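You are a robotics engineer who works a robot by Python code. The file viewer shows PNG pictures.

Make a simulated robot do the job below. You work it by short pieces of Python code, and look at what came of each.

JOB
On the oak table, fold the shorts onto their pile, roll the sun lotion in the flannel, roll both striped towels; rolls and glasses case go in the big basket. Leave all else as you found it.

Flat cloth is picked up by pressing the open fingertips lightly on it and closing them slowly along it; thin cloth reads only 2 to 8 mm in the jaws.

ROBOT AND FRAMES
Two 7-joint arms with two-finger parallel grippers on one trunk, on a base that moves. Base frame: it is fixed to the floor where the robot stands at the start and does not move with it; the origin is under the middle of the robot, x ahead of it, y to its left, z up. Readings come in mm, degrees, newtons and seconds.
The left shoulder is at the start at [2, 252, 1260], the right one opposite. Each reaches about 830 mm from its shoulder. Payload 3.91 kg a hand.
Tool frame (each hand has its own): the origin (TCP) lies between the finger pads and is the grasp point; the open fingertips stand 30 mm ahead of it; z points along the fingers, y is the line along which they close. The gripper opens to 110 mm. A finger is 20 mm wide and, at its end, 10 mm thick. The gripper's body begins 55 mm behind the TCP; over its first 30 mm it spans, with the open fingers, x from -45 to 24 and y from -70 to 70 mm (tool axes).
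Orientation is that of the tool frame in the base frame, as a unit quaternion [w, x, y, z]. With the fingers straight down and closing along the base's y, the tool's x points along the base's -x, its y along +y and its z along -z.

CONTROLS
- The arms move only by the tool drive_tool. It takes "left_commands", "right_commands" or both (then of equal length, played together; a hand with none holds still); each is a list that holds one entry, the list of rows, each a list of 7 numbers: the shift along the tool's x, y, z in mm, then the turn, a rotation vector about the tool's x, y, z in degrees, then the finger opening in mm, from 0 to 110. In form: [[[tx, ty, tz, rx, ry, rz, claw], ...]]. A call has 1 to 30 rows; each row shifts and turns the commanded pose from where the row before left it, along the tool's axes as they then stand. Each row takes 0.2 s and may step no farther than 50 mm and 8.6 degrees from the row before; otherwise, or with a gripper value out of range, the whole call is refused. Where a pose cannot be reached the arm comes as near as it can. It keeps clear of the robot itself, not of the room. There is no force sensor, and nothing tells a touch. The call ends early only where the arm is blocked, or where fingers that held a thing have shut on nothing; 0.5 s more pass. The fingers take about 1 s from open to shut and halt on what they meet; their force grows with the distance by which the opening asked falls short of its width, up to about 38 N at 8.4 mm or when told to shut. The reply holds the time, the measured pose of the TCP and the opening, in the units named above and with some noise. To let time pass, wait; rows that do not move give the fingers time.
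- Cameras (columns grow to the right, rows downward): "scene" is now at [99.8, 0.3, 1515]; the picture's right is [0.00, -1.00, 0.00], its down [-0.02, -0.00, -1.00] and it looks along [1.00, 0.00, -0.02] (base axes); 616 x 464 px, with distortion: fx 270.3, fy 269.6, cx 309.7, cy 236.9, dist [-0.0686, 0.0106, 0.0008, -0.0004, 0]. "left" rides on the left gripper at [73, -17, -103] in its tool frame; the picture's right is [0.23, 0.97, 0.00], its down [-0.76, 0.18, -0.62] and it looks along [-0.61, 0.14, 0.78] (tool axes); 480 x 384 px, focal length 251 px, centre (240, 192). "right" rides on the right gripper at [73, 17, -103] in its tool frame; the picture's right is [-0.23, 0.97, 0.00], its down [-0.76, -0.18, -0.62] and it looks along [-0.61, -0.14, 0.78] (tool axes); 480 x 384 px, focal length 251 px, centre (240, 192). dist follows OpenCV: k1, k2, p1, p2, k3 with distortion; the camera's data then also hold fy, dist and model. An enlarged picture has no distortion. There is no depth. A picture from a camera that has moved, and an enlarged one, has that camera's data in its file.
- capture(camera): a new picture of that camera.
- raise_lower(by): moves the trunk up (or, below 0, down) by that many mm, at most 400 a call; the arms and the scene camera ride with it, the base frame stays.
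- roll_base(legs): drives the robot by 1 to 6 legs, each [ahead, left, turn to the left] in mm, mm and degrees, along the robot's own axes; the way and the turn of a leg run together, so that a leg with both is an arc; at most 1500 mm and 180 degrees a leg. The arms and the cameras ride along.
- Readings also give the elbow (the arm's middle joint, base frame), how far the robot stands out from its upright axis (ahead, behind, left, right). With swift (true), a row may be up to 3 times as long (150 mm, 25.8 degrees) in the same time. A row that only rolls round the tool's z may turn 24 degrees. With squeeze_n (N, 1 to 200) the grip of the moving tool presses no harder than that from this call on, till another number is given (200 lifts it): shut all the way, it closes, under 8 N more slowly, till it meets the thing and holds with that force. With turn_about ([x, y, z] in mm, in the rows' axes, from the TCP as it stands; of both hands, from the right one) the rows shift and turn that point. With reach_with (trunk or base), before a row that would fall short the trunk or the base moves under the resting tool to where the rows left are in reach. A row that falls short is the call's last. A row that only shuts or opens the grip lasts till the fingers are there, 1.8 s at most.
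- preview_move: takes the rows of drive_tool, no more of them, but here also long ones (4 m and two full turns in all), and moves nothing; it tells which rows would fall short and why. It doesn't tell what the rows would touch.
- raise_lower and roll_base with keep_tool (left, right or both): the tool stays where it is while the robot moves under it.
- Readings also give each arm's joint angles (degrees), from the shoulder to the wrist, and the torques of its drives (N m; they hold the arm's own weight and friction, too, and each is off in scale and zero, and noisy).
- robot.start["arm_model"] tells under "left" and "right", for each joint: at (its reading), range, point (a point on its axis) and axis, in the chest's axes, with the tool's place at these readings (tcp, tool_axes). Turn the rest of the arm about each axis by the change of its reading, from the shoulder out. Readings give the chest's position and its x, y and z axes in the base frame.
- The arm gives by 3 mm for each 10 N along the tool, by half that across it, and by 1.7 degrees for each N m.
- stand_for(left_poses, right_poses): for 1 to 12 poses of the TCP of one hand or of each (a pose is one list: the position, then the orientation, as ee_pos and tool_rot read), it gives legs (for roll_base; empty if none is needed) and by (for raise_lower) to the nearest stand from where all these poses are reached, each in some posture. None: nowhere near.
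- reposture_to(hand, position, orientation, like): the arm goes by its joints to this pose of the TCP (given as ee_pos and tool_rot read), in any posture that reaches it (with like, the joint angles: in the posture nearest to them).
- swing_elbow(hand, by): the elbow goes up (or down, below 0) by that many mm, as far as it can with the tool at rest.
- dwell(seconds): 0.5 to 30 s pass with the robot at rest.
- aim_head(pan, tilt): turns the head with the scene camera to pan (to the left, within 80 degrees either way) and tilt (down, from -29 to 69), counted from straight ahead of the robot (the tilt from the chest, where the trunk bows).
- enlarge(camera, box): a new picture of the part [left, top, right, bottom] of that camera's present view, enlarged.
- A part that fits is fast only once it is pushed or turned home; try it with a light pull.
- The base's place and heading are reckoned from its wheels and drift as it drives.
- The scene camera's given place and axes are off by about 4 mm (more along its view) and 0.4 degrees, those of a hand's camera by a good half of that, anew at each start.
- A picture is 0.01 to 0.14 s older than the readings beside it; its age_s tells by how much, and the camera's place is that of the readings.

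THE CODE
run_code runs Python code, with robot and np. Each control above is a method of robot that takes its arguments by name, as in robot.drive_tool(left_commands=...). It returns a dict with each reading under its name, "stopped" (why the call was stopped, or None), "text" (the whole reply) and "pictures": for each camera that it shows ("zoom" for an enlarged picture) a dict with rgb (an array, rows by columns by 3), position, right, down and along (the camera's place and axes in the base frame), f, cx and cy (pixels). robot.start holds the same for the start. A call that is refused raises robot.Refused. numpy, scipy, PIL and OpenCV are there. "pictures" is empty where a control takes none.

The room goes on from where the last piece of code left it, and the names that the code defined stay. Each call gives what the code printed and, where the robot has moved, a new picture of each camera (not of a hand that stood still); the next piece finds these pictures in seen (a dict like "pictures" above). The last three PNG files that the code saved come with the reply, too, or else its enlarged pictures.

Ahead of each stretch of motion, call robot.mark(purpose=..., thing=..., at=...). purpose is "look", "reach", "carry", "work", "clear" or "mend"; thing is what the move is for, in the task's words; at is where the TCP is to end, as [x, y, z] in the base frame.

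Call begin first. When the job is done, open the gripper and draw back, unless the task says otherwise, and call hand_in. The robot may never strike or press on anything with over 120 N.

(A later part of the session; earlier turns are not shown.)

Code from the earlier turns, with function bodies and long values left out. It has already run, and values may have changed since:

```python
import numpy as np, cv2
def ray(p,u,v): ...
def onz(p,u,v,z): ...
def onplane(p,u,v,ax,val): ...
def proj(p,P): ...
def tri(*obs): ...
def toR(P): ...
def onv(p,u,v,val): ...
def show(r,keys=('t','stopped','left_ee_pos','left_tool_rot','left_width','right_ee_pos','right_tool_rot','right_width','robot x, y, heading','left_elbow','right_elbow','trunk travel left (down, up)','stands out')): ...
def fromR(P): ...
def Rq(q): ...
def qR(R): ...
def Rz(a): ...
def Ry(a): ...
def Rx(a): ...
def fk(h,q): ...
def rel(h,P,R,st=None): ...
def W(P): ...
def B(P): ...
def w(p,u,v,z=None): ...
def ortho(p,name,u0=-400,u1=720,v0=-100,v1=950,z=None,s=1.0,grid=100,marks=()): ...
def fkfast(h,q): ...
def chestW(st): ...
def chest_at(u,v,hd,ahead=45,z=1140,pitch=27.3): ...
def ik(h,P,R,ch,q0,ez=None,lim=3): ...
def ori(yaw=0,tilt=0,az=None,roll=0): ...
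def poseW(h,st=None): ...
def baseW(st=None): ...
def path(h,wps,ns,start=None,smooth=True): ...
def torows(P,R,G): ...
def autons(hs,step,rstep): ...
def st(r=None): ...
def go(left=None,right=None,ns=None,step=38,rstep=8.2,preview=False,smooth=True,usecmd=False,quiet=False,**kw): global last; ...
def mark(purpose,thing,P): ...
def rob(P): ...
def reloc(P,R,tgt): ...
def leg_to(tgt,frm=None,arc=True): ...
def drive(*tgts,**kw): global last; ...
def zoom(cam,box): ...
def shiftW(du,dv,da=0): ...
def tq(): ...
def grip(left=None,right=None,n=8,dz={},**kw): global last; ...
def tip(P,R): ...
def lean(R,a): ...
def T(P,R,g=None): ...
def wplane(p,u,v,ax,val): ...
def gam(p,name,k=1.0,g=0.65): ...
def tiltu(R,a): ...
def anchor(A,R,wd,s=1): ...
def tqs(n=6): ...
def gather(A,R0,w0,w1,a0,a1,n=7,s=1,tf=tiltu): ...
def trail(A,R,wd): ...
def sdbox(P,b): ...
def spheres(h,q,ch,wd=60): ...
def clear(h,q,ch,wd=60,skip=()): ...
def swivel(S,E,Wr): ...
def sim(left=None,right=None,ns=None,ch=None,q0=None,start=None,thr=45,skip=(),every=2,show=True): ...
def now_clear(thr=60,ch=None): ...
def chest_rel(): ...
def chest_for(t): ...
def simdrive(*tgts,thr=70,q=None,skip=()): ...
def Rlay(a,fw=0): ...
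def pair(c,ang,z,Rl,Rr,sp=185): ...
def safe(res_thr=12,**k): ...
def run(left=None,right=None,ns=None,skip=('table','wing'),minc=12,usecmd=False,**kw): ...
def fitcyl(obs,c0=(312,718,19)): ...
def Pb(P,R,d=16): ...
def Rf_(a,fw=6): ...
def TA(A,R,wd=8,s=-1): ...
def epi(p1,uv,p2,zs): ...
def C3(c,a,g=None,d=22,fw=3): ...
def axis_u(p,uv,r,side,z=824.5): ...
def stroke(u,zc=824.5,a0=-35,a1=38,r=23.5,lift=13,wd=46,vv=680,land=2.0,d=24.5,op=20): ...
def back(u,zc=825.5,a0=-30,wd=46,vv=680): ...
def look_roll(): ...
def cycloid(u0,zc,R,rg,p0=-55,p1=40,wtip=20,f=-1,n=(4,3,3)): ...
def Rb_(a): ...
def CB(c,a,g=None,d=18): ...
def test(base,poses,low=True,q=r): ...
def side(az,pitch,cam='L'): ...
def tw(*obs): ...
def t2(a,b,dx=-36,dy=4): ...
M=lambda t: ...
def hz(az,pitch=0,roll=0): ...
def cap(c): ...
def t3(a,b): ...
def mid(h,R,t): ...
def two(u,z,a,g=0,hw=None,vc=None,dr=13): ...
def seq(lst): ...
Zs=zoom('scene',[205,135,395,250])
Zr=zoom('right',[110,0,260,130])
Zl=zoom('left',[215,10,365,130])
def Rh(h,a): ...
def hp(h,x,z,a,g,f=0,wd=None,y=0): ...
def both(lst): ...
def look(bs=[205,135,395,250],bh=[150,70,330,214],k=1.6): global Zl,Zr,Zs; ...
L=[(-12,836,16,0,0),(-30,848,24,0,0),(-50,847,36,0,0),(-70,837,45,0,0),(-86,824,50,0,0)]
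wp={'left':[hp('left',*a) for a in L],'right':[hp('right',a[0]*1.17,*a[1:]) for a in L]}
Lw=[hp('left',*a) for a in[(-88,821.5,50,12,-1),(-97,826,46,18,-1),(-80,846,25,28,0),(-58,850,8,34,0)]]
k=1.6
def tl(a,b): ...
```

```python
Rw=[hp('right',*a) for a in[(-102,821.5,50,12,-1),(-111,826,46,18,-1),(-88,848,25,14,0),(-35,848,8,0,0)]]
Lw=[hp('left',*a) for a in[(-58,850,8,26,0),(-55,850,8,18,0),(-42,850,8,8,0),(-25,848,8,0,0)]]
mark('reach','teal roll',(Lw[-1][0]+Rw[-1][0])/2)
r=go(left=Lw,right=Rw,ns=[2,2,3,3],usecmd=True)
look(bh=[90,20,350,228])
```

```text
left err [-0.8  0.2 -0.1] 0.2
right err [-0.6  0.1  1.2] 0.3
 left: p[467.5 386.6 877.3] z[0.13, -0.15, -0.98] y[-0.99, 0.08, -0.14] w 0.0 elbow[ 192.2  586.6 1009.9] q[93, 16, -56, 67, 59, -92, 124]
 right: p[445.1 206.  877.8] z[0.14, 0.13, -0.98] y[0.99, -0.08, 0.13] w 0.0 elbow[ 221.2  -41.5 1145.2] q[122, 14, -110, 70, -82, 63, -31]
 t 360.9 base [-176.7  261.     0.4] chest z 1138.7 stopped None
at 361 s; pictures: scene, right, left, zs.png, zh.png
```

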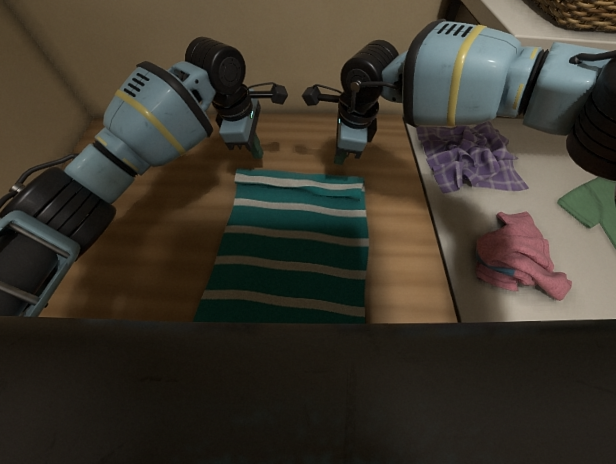

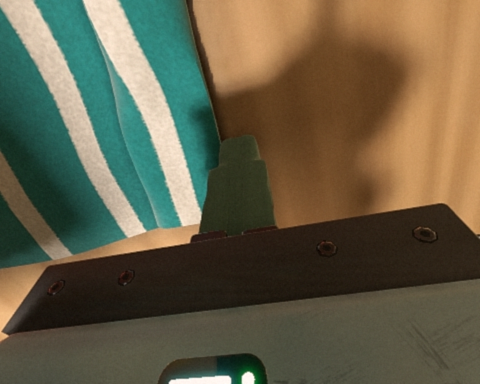

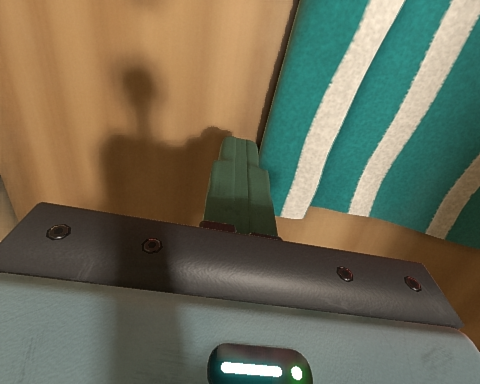

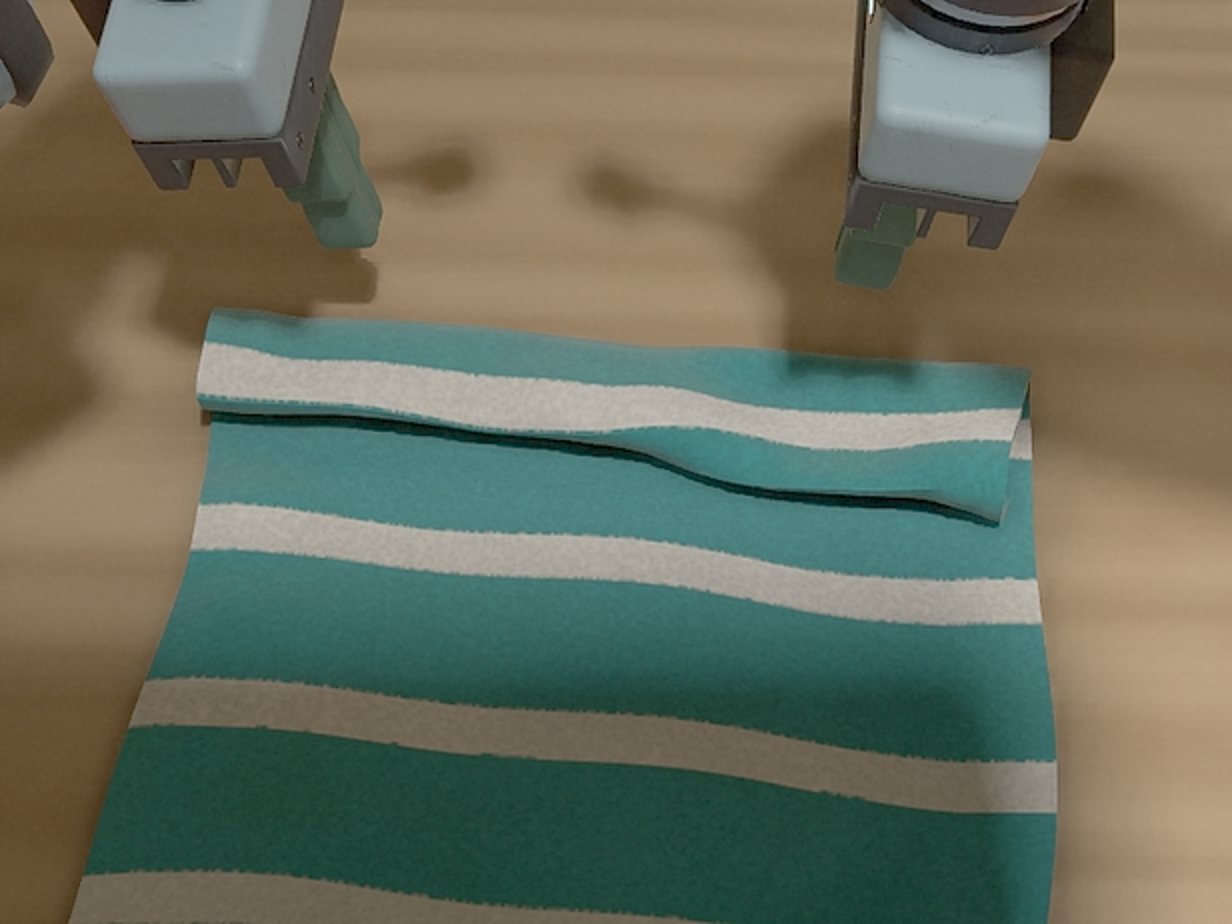

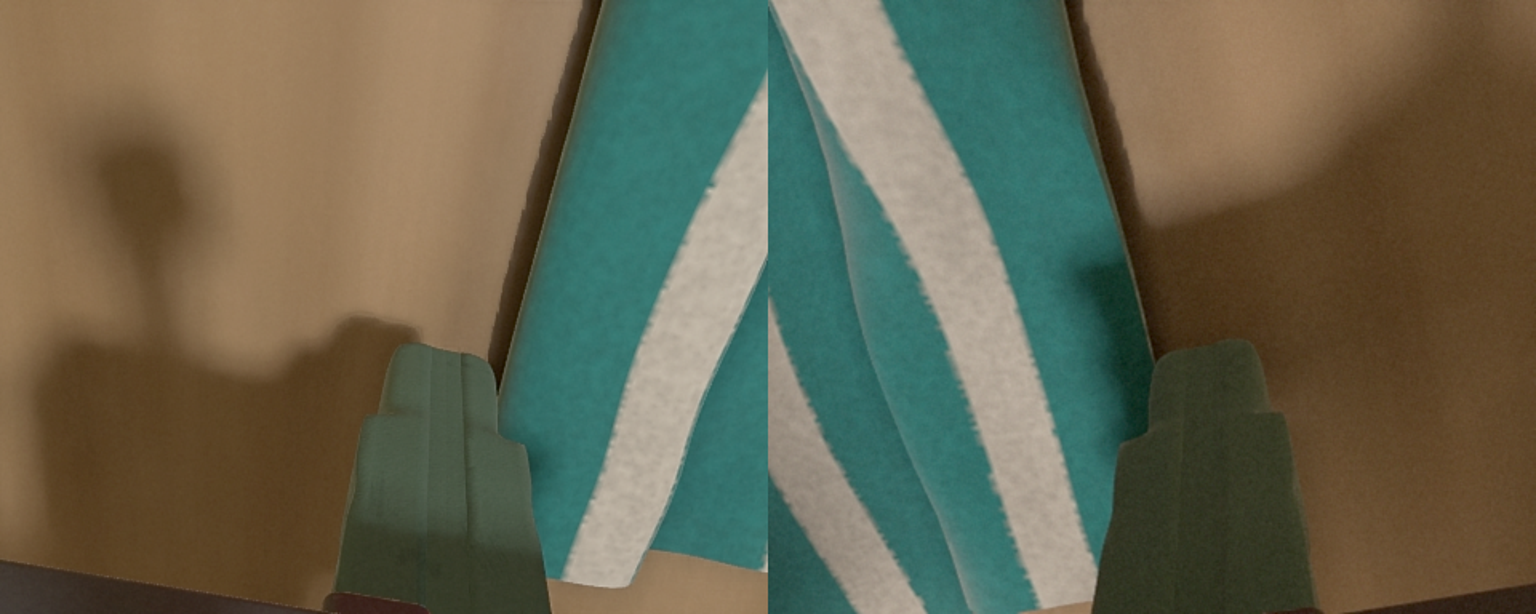

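```python
print(w(Zr,(1152-768)/k,350/k,813),w(Zr,(1100-768)/k,170/k,813),w(Zl,500/k,390/k,814),w(Zl,560/k,170/k,814))
ORG={'left':np.array([459.,384,0]),'right':np.array([436.,210,0])};YAW=-5
PA=[(15,824,5),(12,812,3),(5,815,3),(-7,823,4),(-24,829,5),(-44,830,5)]
wp=both([(x,z,a,0,0,0) for x,z,a in PA])
mark('work','teal roll',(wp['left'][-1][0]+wp['right'][-1][0])/2)
r=run(**wp,ns=[2,1,1,2,2,2],usecmd=True)
look(bh=[90,20,350,228])
```

```text
[438.6 210.8 813. ] [441.5 251.9 813. ] [458.8 392.7 814. ] [455.5 341.4 814. ]
 sim left {}
 sim right {}
[2, 1, 1, 2, 2, 2] every row is in reach
left err [-0.8  0.2 -0.2] 0.2
right err [-1.1 -0.3  1.1] 0.3
 left: p[412.2 392.5 859.4] z[0.08, -0.15, -0.99] y[-0.99, 0.09, -0.09] w 0.0 elbow[170.3 619.6 985.2] q[87, 22, -56, 81, 61, -95, 131]
 right: p[388.2 209.6 859.9] z[0.1, 0.14, -0.99] y[0.99, -0.09, 0.09] w 0.0 elbow[ 216.6  -64.1 1149.9] q[123, 18, -113, 84, -84, 60, -20]
 t 363.4 base [-176.8  261.     0.4] chest z 1138.9 stopped None
at 363 s; pictures: scene, right, left, zs.png, zh.png
```

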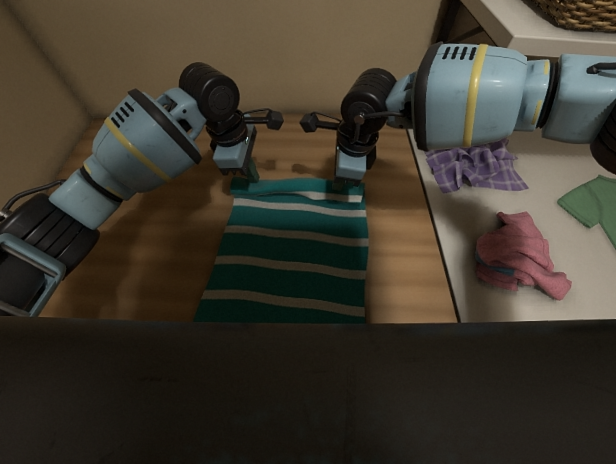

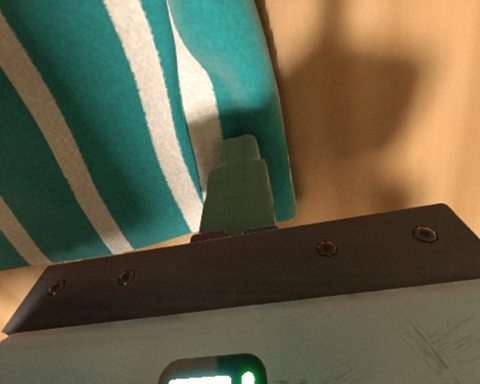

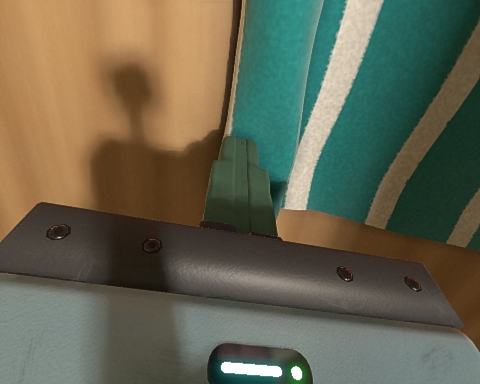

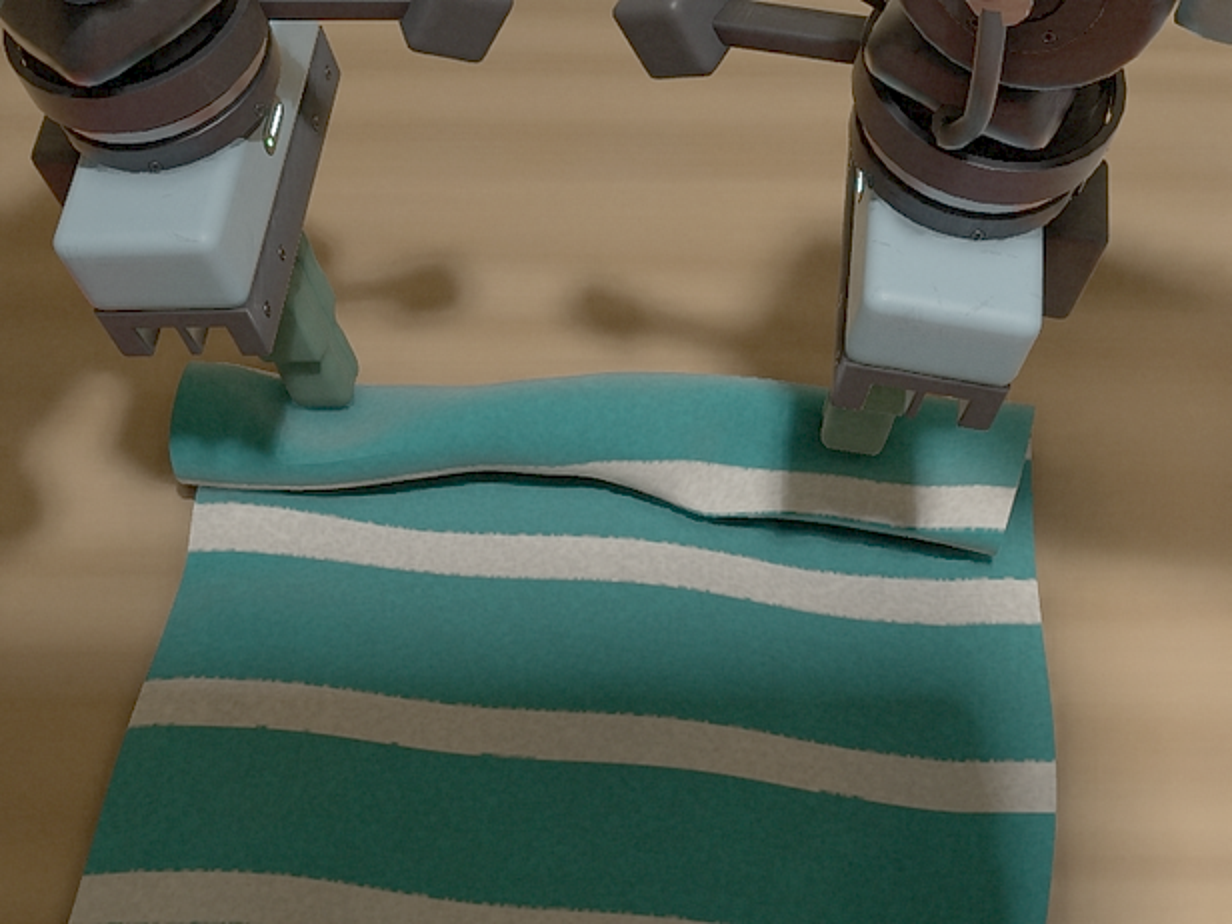

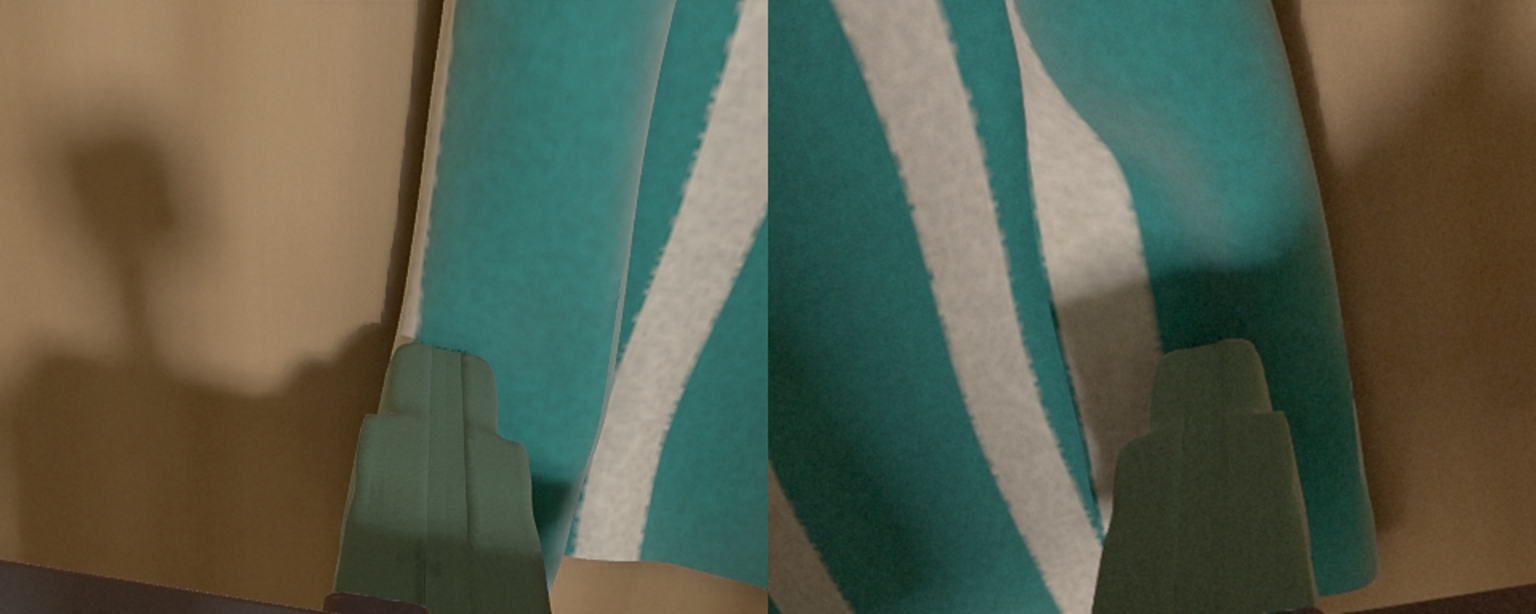

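```python
print(w(Zr,(1335-768)/k,330/k,812),w(Zr,(1060-768)/k,340/k,812))
Lw=[hp('left',x,z,a,0,0,0) for x,z,a in[(-44,830,5),(-44,829.5,5),(-62,829,5),(-86,828,5),(-104,825,5)]]
Rw=[hp('right',x,z,a,0,0,0) for x,z,a in[(-24,830,5),(-22,819,3),(-46,820,3),(-76,820,3),(-98,819,3)]]
mark('work','teal roll',(Lw[-1][0]+Rw[-1][0])/2)
r=run(left=Lw,right=Rw,ns=[2,1,2,2,2],usecmd=True)
look(bs=[190,150,390,270],bh=[90,20,350,228])
```

```text
[420.6 211.  812. ] [362.8 228.4 812. ]
 sim left {}
 sim right {}
[2, 1, 2, 2, 2] every row is in reach
left err [-0.7  1.3 -1.3] 0.3
right err [-1.5  0.3  0.4] 0.3
 left: p[352.5 398.7 853.3] z[0.08, -0.15, -0.99] y[-0.99, 0.08, -0.09] w 0.0 elbow[142.2 653.2 963. ] q[81, 28, -55, 98, 61, -98, 139]
 right: p[335.  214.8 848.3] z[0.07, 0.13, -0.99] y[0.99, -0.09, 0.06] w 0.0 elbow[ 213.1  -75.2 1152.9] q[124, 20, -115, 95, -88, 59, -11]
 t 365.7 base [-176.8  261.     0.4] chest z 1139.4 stopped None
at 366 s; pictures: scene, right, left, zs.png, zh.png
```

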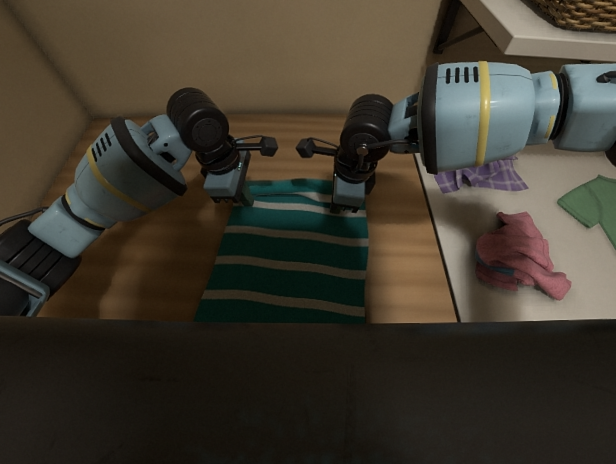

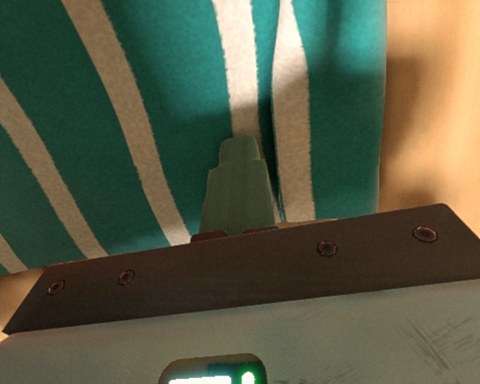

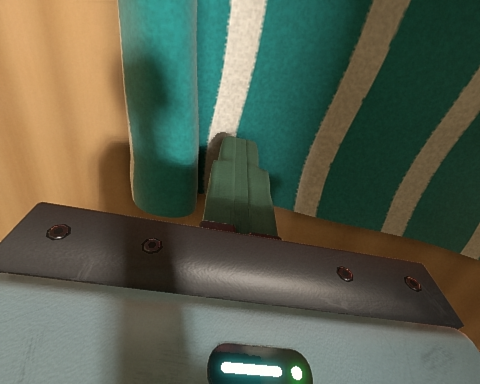

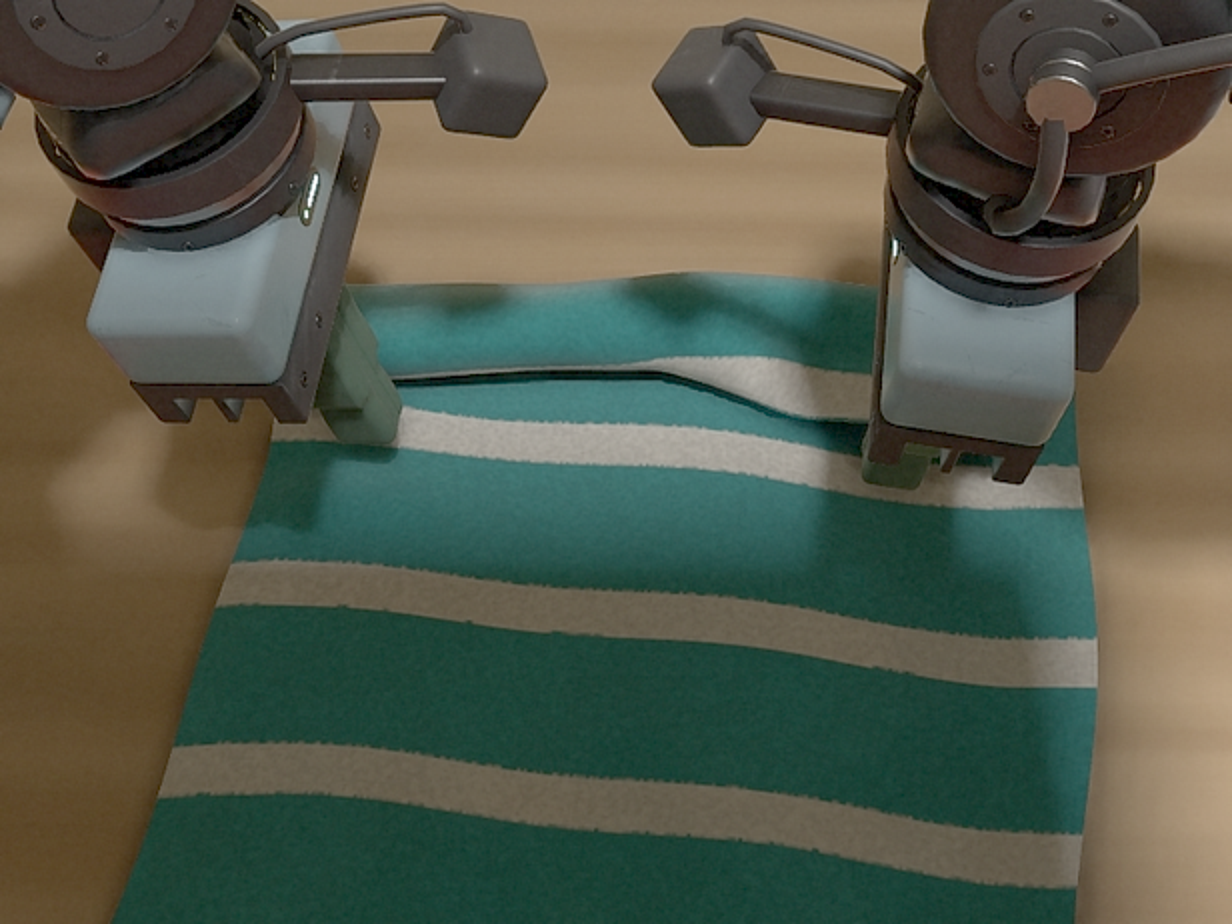

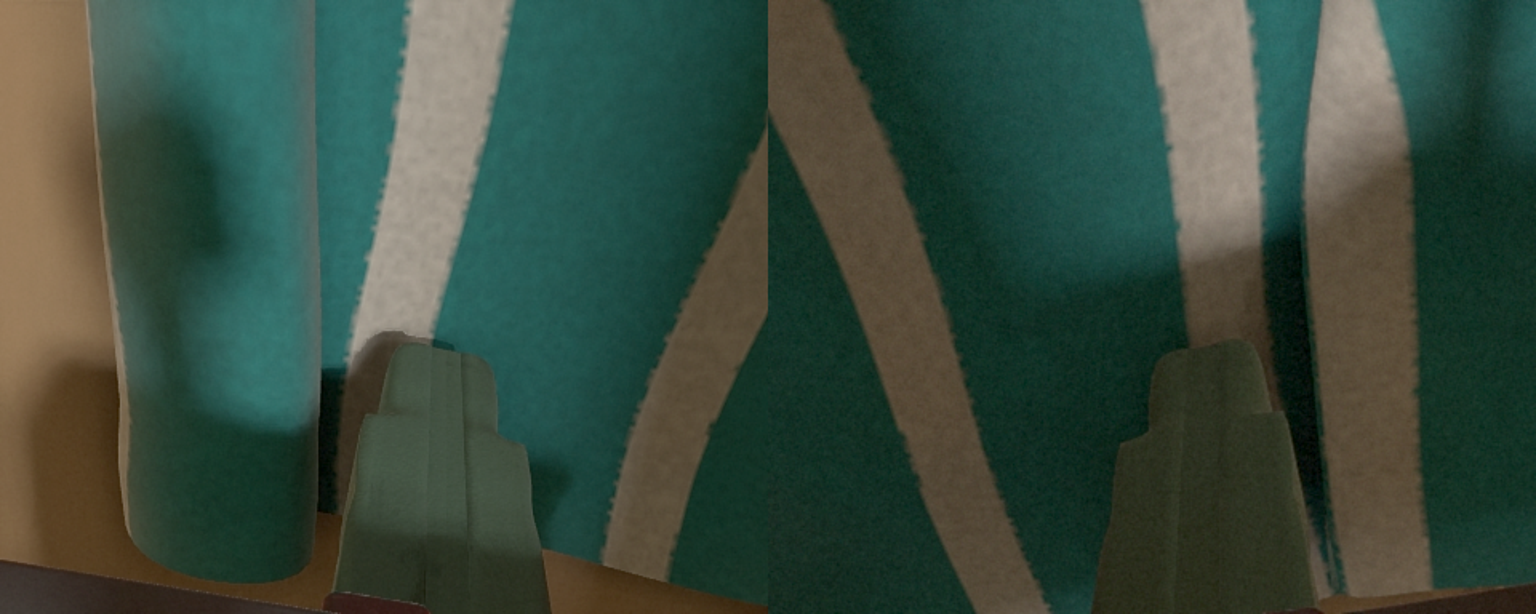

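```python
print('L',w(Zl,118/k,380/k,818),w(Zl,320/k,380/k,818),w(Zl,96/k,100/k,818),w(Zl,315/k,100/k,818))
HR=seen['right'];print('R',w(HR,381,150,812),w(HR,273,150,812),w(HR,385,40,812))
for x,ya,ye in[(400,284,380),(550,283,373),(700,272,382),(860,287,422)]:
    print(w(Zs,x/2,ya/2,824),w(Zs,x/2,ye/2,809))
```

```text
L [424.1 405.9 818. ] [380.7 398.7 818. ] [424.2 352.4 818. ] [384.8 346.7 818. ]
R [421.3 189.1 812. ] [356.5 210.6 812. ] [425.6 250.  812. ]
[422.7 392.3 824. ] [389.6 391.3 809. ]
[423.6 336.6 824. ] [393.2 336.2 809. ]
[429.4 281.  824. ] [389.4 280.6 809. ]
[422.4 221.6 824. ] [371.4 222.2 809. ]
at 366 s; pictures: none, as the robot has not moved
```

```python
def padpath(R,H,phis=(30,55,75),z0=804.5):
    o=[(2,z0),(-0.45*R-2,z0+0.42*R),(-0.9*R-3,799+R)]
    for ph in np.radians(phis):
        o.append((-0.9*R-R*ph-R*(1-np.cos(ph))-2,min(801+R+R*np.sin(ph)-3-3*np.sin(ph),801+H-4)))
    return o
print(np.round(padpath(19,33),1).tolist(),np.round(padpath(24,31),1).tolist())
ORG={'left':np.array([424.,390,0]),'right':np.array([423.,212,0])}
WO=76
def padwp(h,R,H,WO=WO,**k_):
    pp=padpath(R,H,**k_);an=np.linspace(-5,0,len(pp))
    return [hp(h,x,z,a,WO,1) for (x,z),a in zip(pp,an)]
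pre_={h:[hp(h,-62,846,2,20,1),hp(h,-15,848,-3,66,1),hp(h,7,828,-5,WO,1)] for h in ORG}
wp={'left':pre_['left']+padwp('left',19,33),'right':pre_['right']+padwp('right',24,31)}
mark('work','teal roll',(wp['left'][-1][0]+wp['right'][-1][0])/2)
r=run(**wp,ns=[2,2,2,2,1,1,1,1,1],usecmd=True)
look(bs=[190,150,390,270],bh=[90,20,350,228])
```

```text
[[2.0, 804.5], [-10.6, 812.5], [-20.1, 818.0], [-31.6, 825.0], [-45.4, 830.0], [-58.1, 830.0]] [[2.0, 804.5], [-12.8, 814.6], [-24.6, 823.0], [-39.4, 828.0], [-56.9, 828.0], [-72.8, 828.0]]
 sim left {}
 sim right {}
[2, 2, 2, 2, 1, 1, 1, 1, 1] every row is in reach
left err [ 0.1  0.8 -1. ] 0.3
right err [-1.6  0.   0.3] 0.2
 left: p[328.8 403.3 858.7] z[-0.01, -0.14, -0.99] y[-1.0, 0.08, -0.0] w 75.7 elbow[139.8 658.  962.8] q[81, 29, -54, 100, 65, -102, 142]
 right: p[310.7 217.5 857.2] z[0.01, 0.14, -0.99] y[1.0, -0.09, -0.0] w 76.0 elbow[ 211.3  -79.2 1159. ] q[125, 21, -114, 99, -85, 60, -9]
 t 369.0 base [-176.8  261.     0.4] chest z 1139.3 stopped None
at 369 s; pictures: scene, right, left, zs.png, zh.png
```

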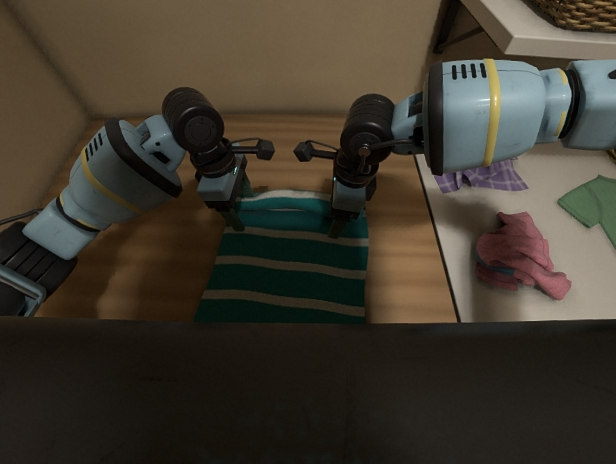

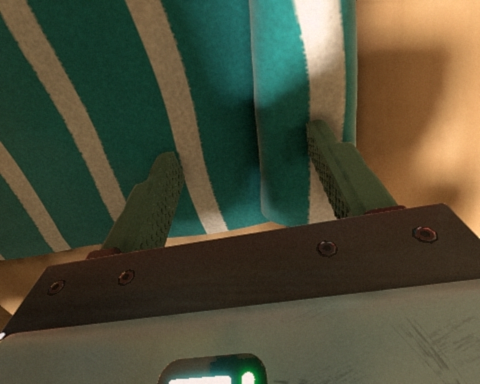

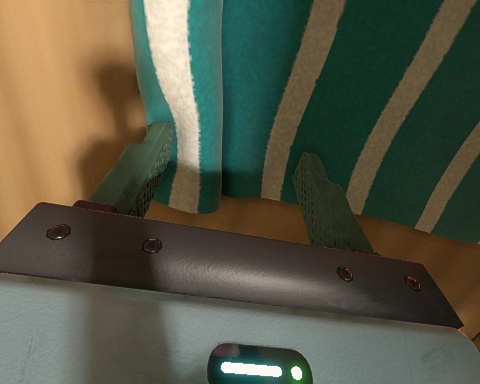

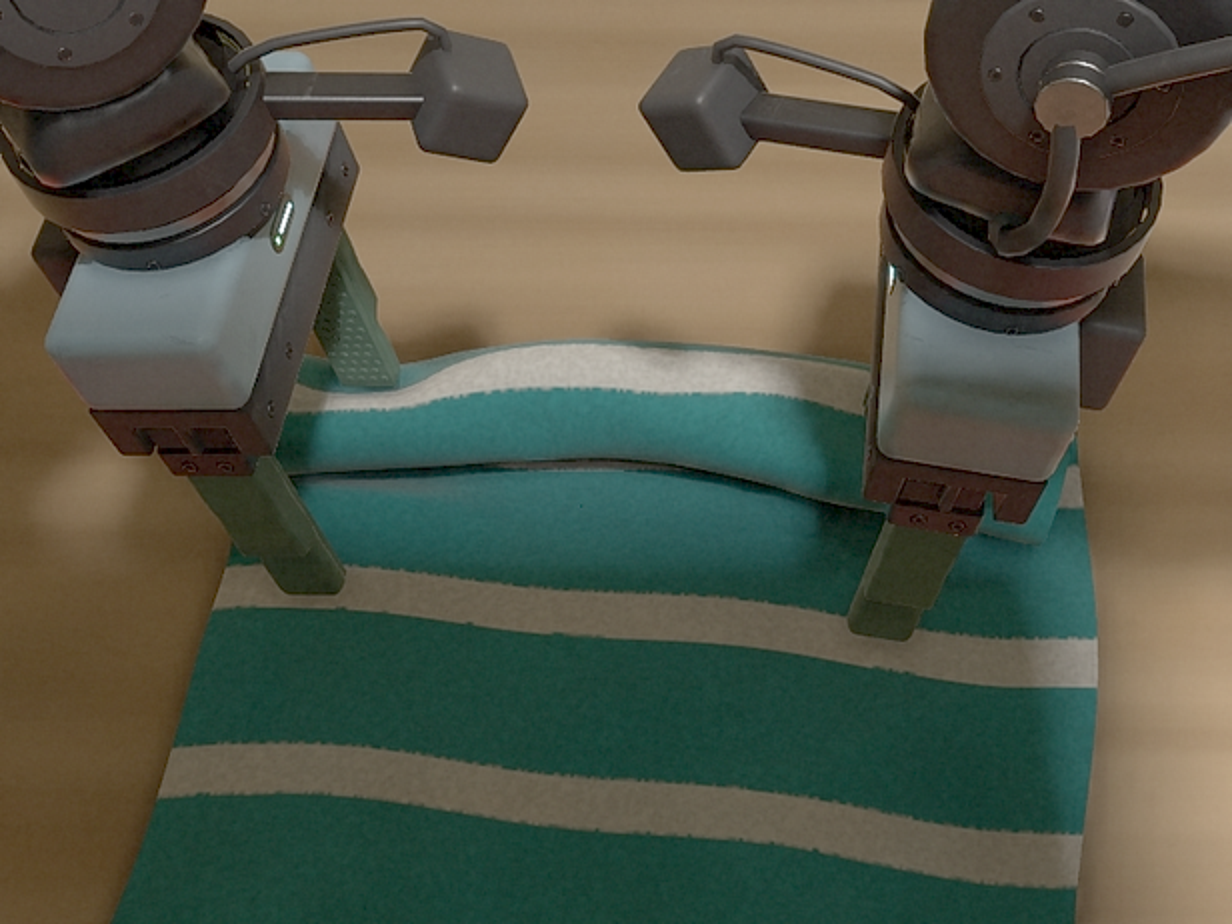

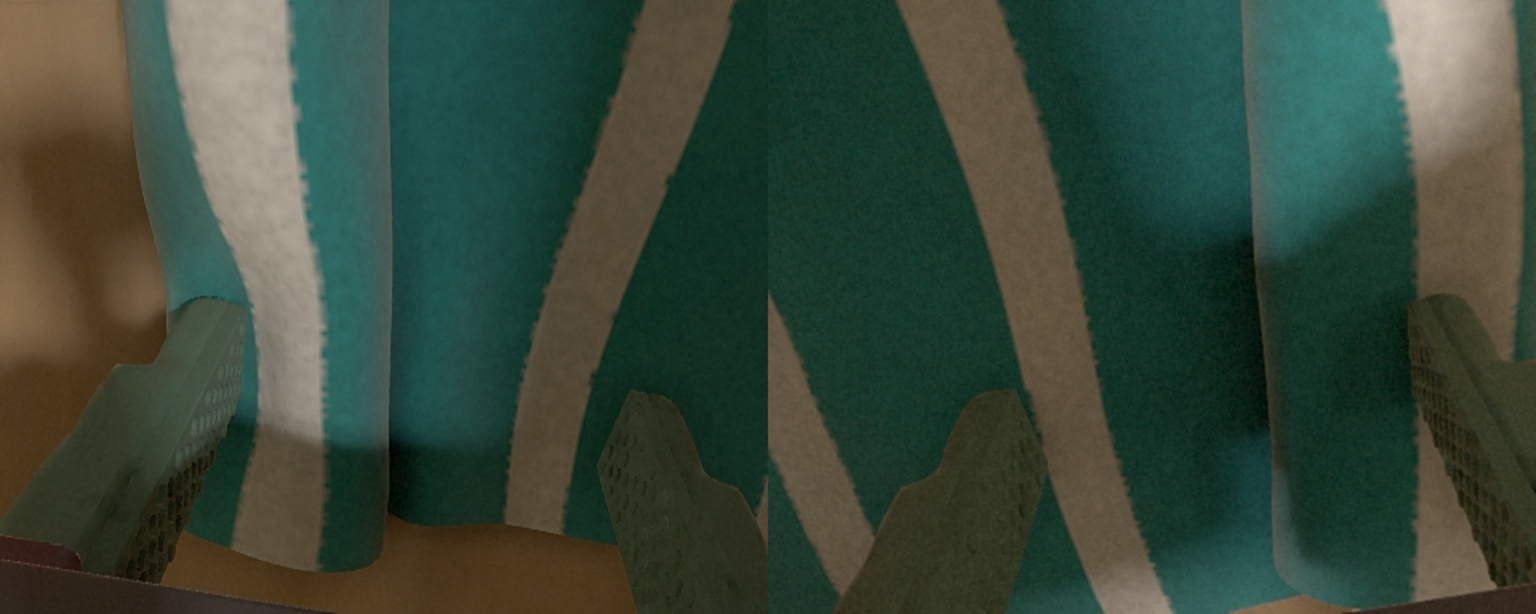

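```python
wp={'left':[hp('left',-54,846,-1,WO,1),hp('left',-32,846,-4,WO,1)],'right':[hp('right',-70,846,-1,WO,1),hp('right',-42,846,-4,WO,1)]}
r=go(**wp,ns=[2,2],usecmd=True,quiet=True)
look(bs=[190,150,390,270],bh=[130,20,390,228])
```

```text
at 370 s; pictures: scene, right, left, zs.png, zh.png
```

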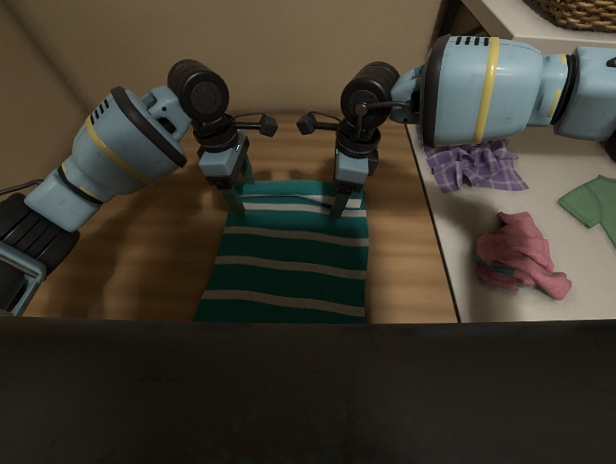

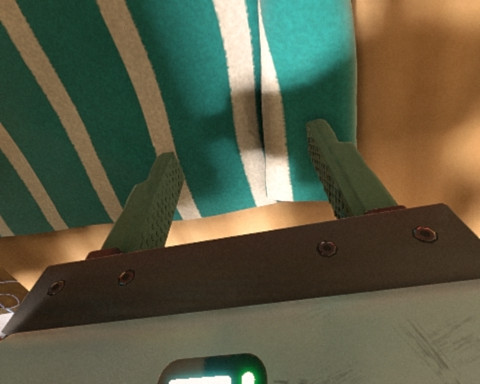

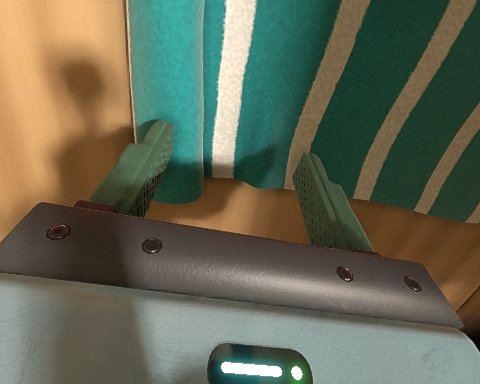

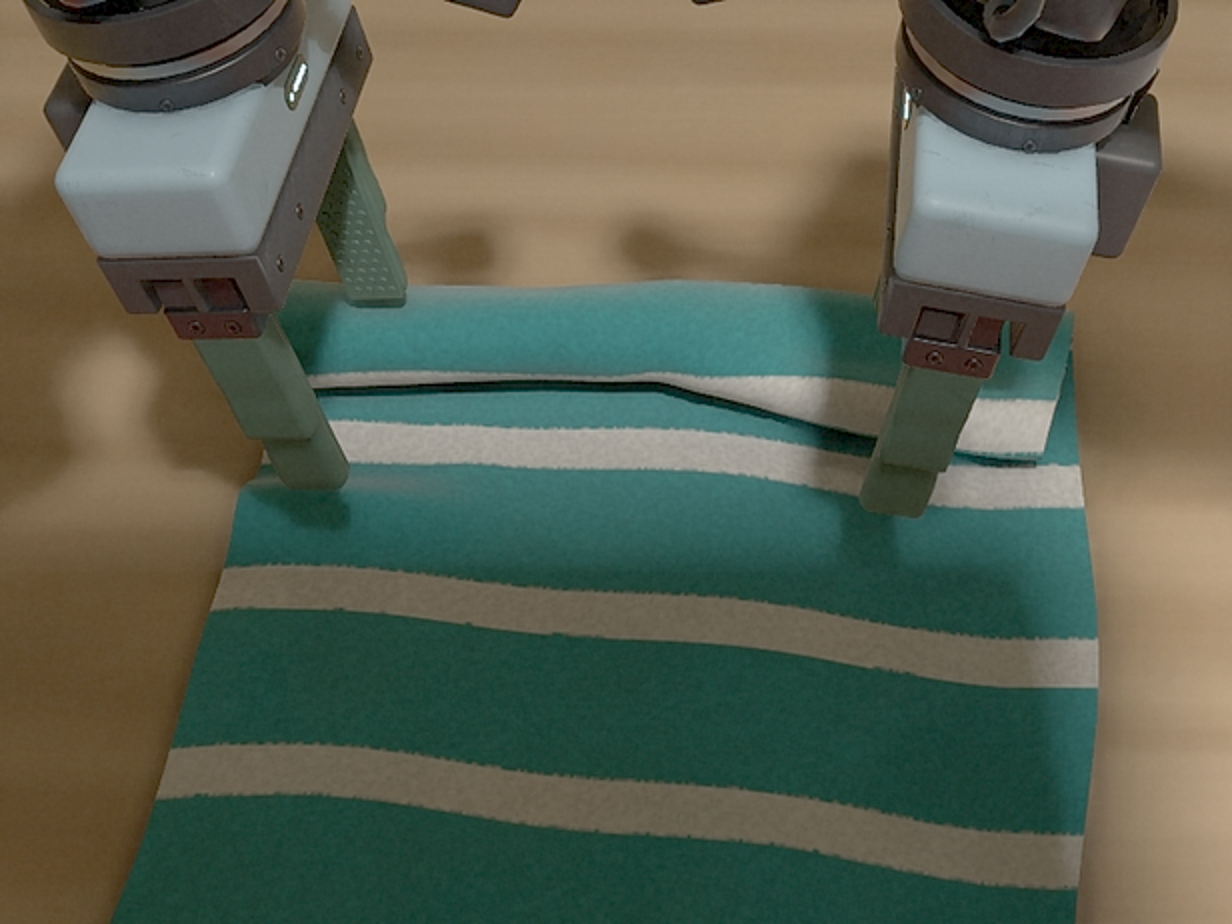

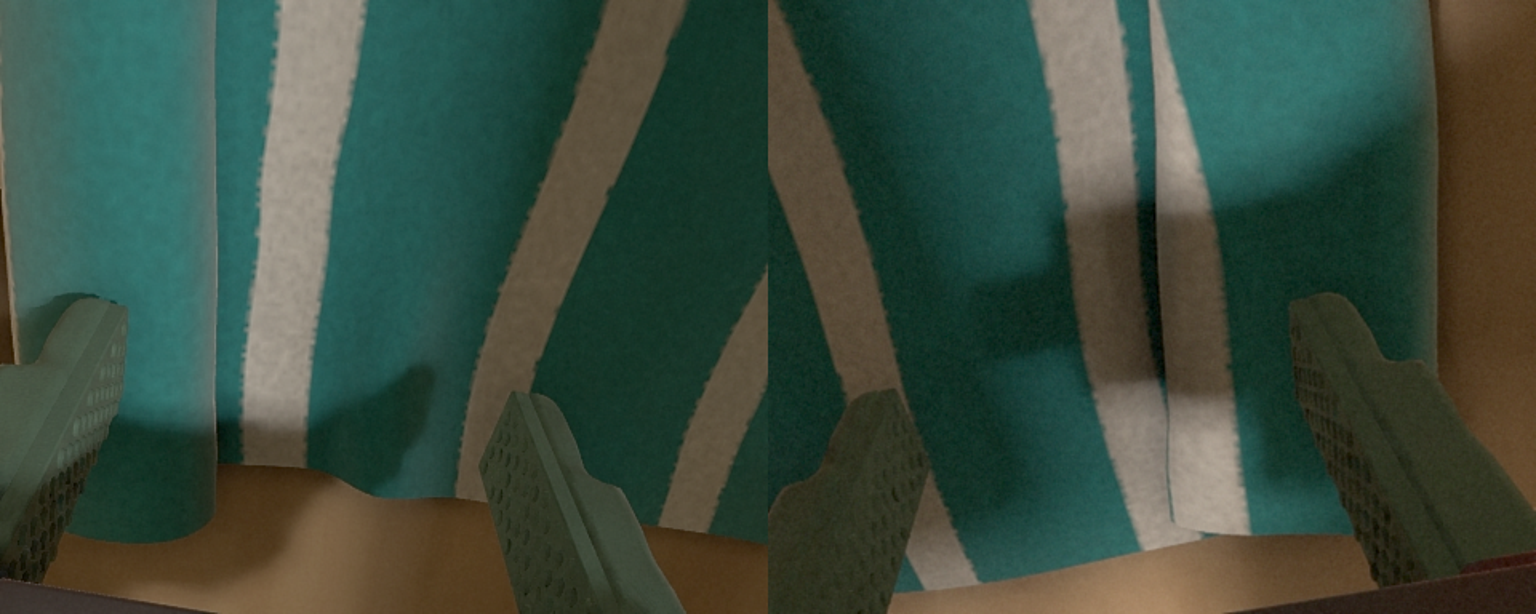

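```python
print('L',w(Zl,15/k,340/k,820),w(Zl,216/k,340/k,820),'R',w(Zr,(1437-768)/k,300/k,813),w(Zr,(1165-768)/k,300/k,813))
ORG={'left':np.array([422.,388,0]),'right':np.array([418.,214,0])}
PL=[(-6,852),(8,832),(2.5,804.5),(-11,813),(-22,820),(-35,828),(-53,833),(-75,834),(-95,833),(-116,828)]
PR=[(-8,846),(8,830),(2.5,804.5),(-12,814),(-24,822),(-39,827),(-59,827),(-83,826),(-104,825),(-126,822)]
an=[-4,-5,-5,-4,-3,-2,-1,0,0,0]
wp={'left':[hp('left',x,z,a,WO,1) for (x,z),a in zip(PL,an)],'right':[hp('right',x,z,a,WO,1) for (x,z),a in zip(PR,an)]}
mark('work','teal roll',(wp['left'][-1][0]+wp['right'][-1][0])/2)
sim(**wp,ns=[1]*10,thr=60,skip=('table',))
r=run(left=wp['left'][:8],right=wp['right'][:8],ns=[2,1,2,1,1,1,1,1],usecmd=True)
look(bs=[190,150,390,270],bh=[130,20,390,228])
```

```text
L [420.4 403.  820. ] [375.8 398.2 820. ] R [416.4 205.4 813. ] [357.4 222.6 813. ]
 sim left ikerr 0.0 q [79, 36, -58, 114, 68, -101, 151] elbow [121.  689.2 965.1] {}
 sim right ikerr 0.0 q [125, 22, -114, 110, -91, 59, 3] elbow [ 210.3  -84.  1158. ] {}
 sim left {}
 sim right {}
[2, 1, 2, 1, 1, 1, 1, 1] every row is in reach
left err [ 0.2  0.5 -0.7] 0.2
right err [-1.1 -0.6  0.4] 0.2
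 left: p[310.  402.5 863. ] z[-0.01, -0.14, -0.99] y[-1.0, 0.08, 0.0] w 75.4 elbow[138.2 671.7 973. ] q[82, 32, -58, 105, 68, -101, 146]
 right: p[296.  219.8 855.3] z[0.01, 0.14, -0.99] y[1.0, -0.09, 0.0] w 76.0 elbow[ 211.4  -80.3 1160. ] q[125, 21, -114, 102, -86, 59, -6]
 t 372.9 base [-176.7  260.9    0.4] chest z 1138.4 stopped None
at 373 s; pictures: scene, right, left, zs.png, zh.png
```

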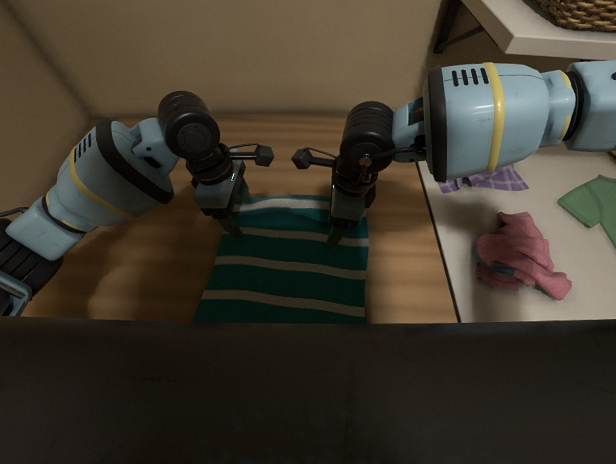

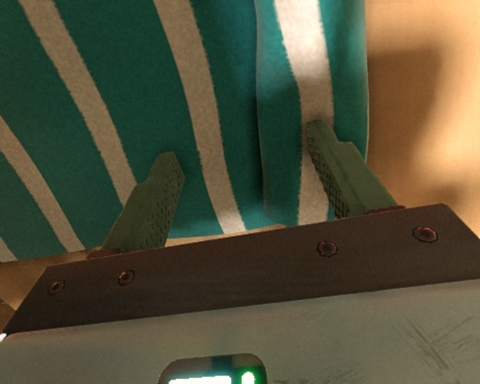

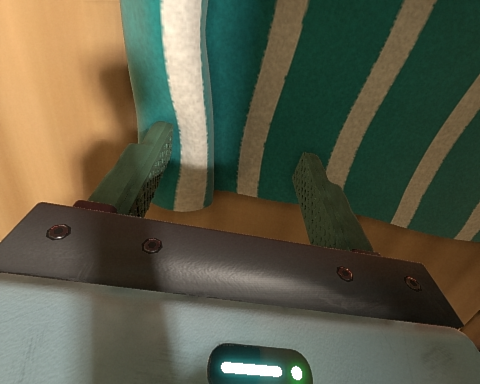

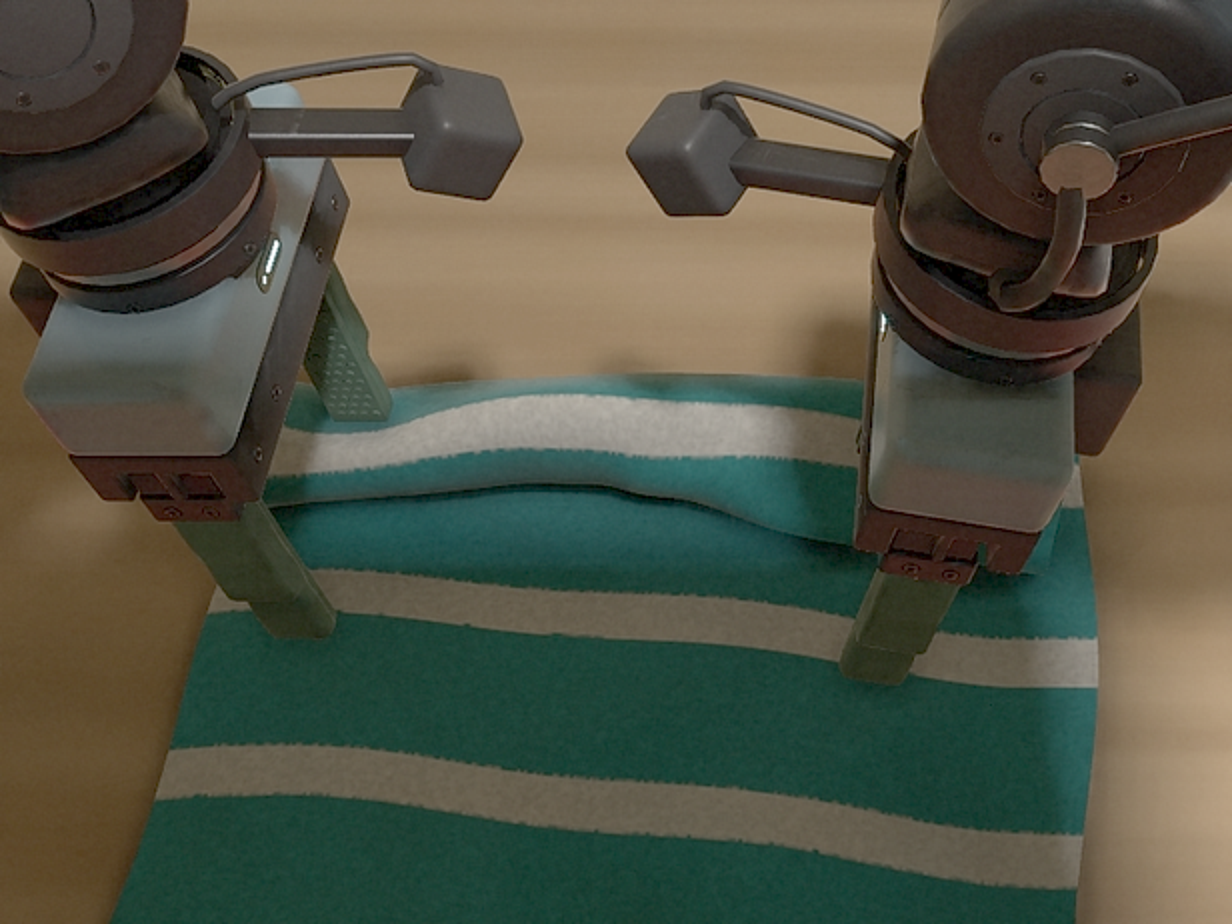

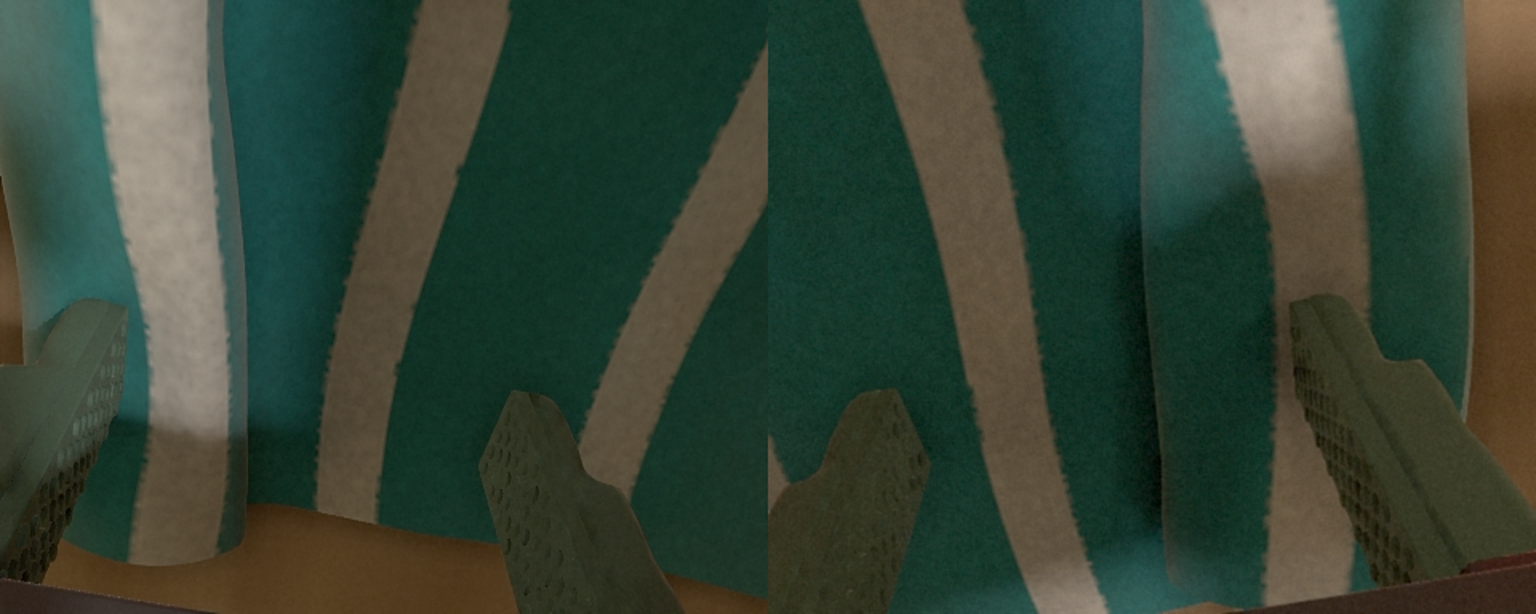

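```python
wp={'left':[hp('left',x,z,0,WO,1) for x,z in[(-97,833),(-118,829),(-130,823)]],'right':[hp('right',x,z,0,WO,1) for x,z in[(-104,824),(-124,822),(-138,820)]]}
mark('work','teal roll',(wp['left'][-1][0]+wp['right'][-1][0])/2)
r=run(**wp,ns=[1,1,1],usecmd=True)
look(bs=[190,165,390,285],bh=[130,20,390,228])
```

```text
sim left {}
 sim right {}
[1, 1, 1] every row is in reach
left err [ 0.   0.3 -0.7] 0.3
right err [-1.1  0.1  0.2] 0.2
 left: p[255.  407.1 852. ] z[-0.01, -0.14, -0.99] y[-1.0, 0.08, -0.0] w 75.4 elbow[113.  695.3 961.9] q[78, 37, -58, 116, 68, -100, 152]
 right: p[241.2 225.3 849.1] z[0.01, 0.14, -0.99] y[1.0, -0.09, 0.0] w 76.0 elbow[ 210.4  -80.2 1167. ] q[126, 21, -117, 113, -92, 57, 6]
 t 374.0 base [-176.8  261.     0.4] chest z 1138.9 stopped None
at 374 s; pictures: scene, right, left, zs.png, zh.png
```

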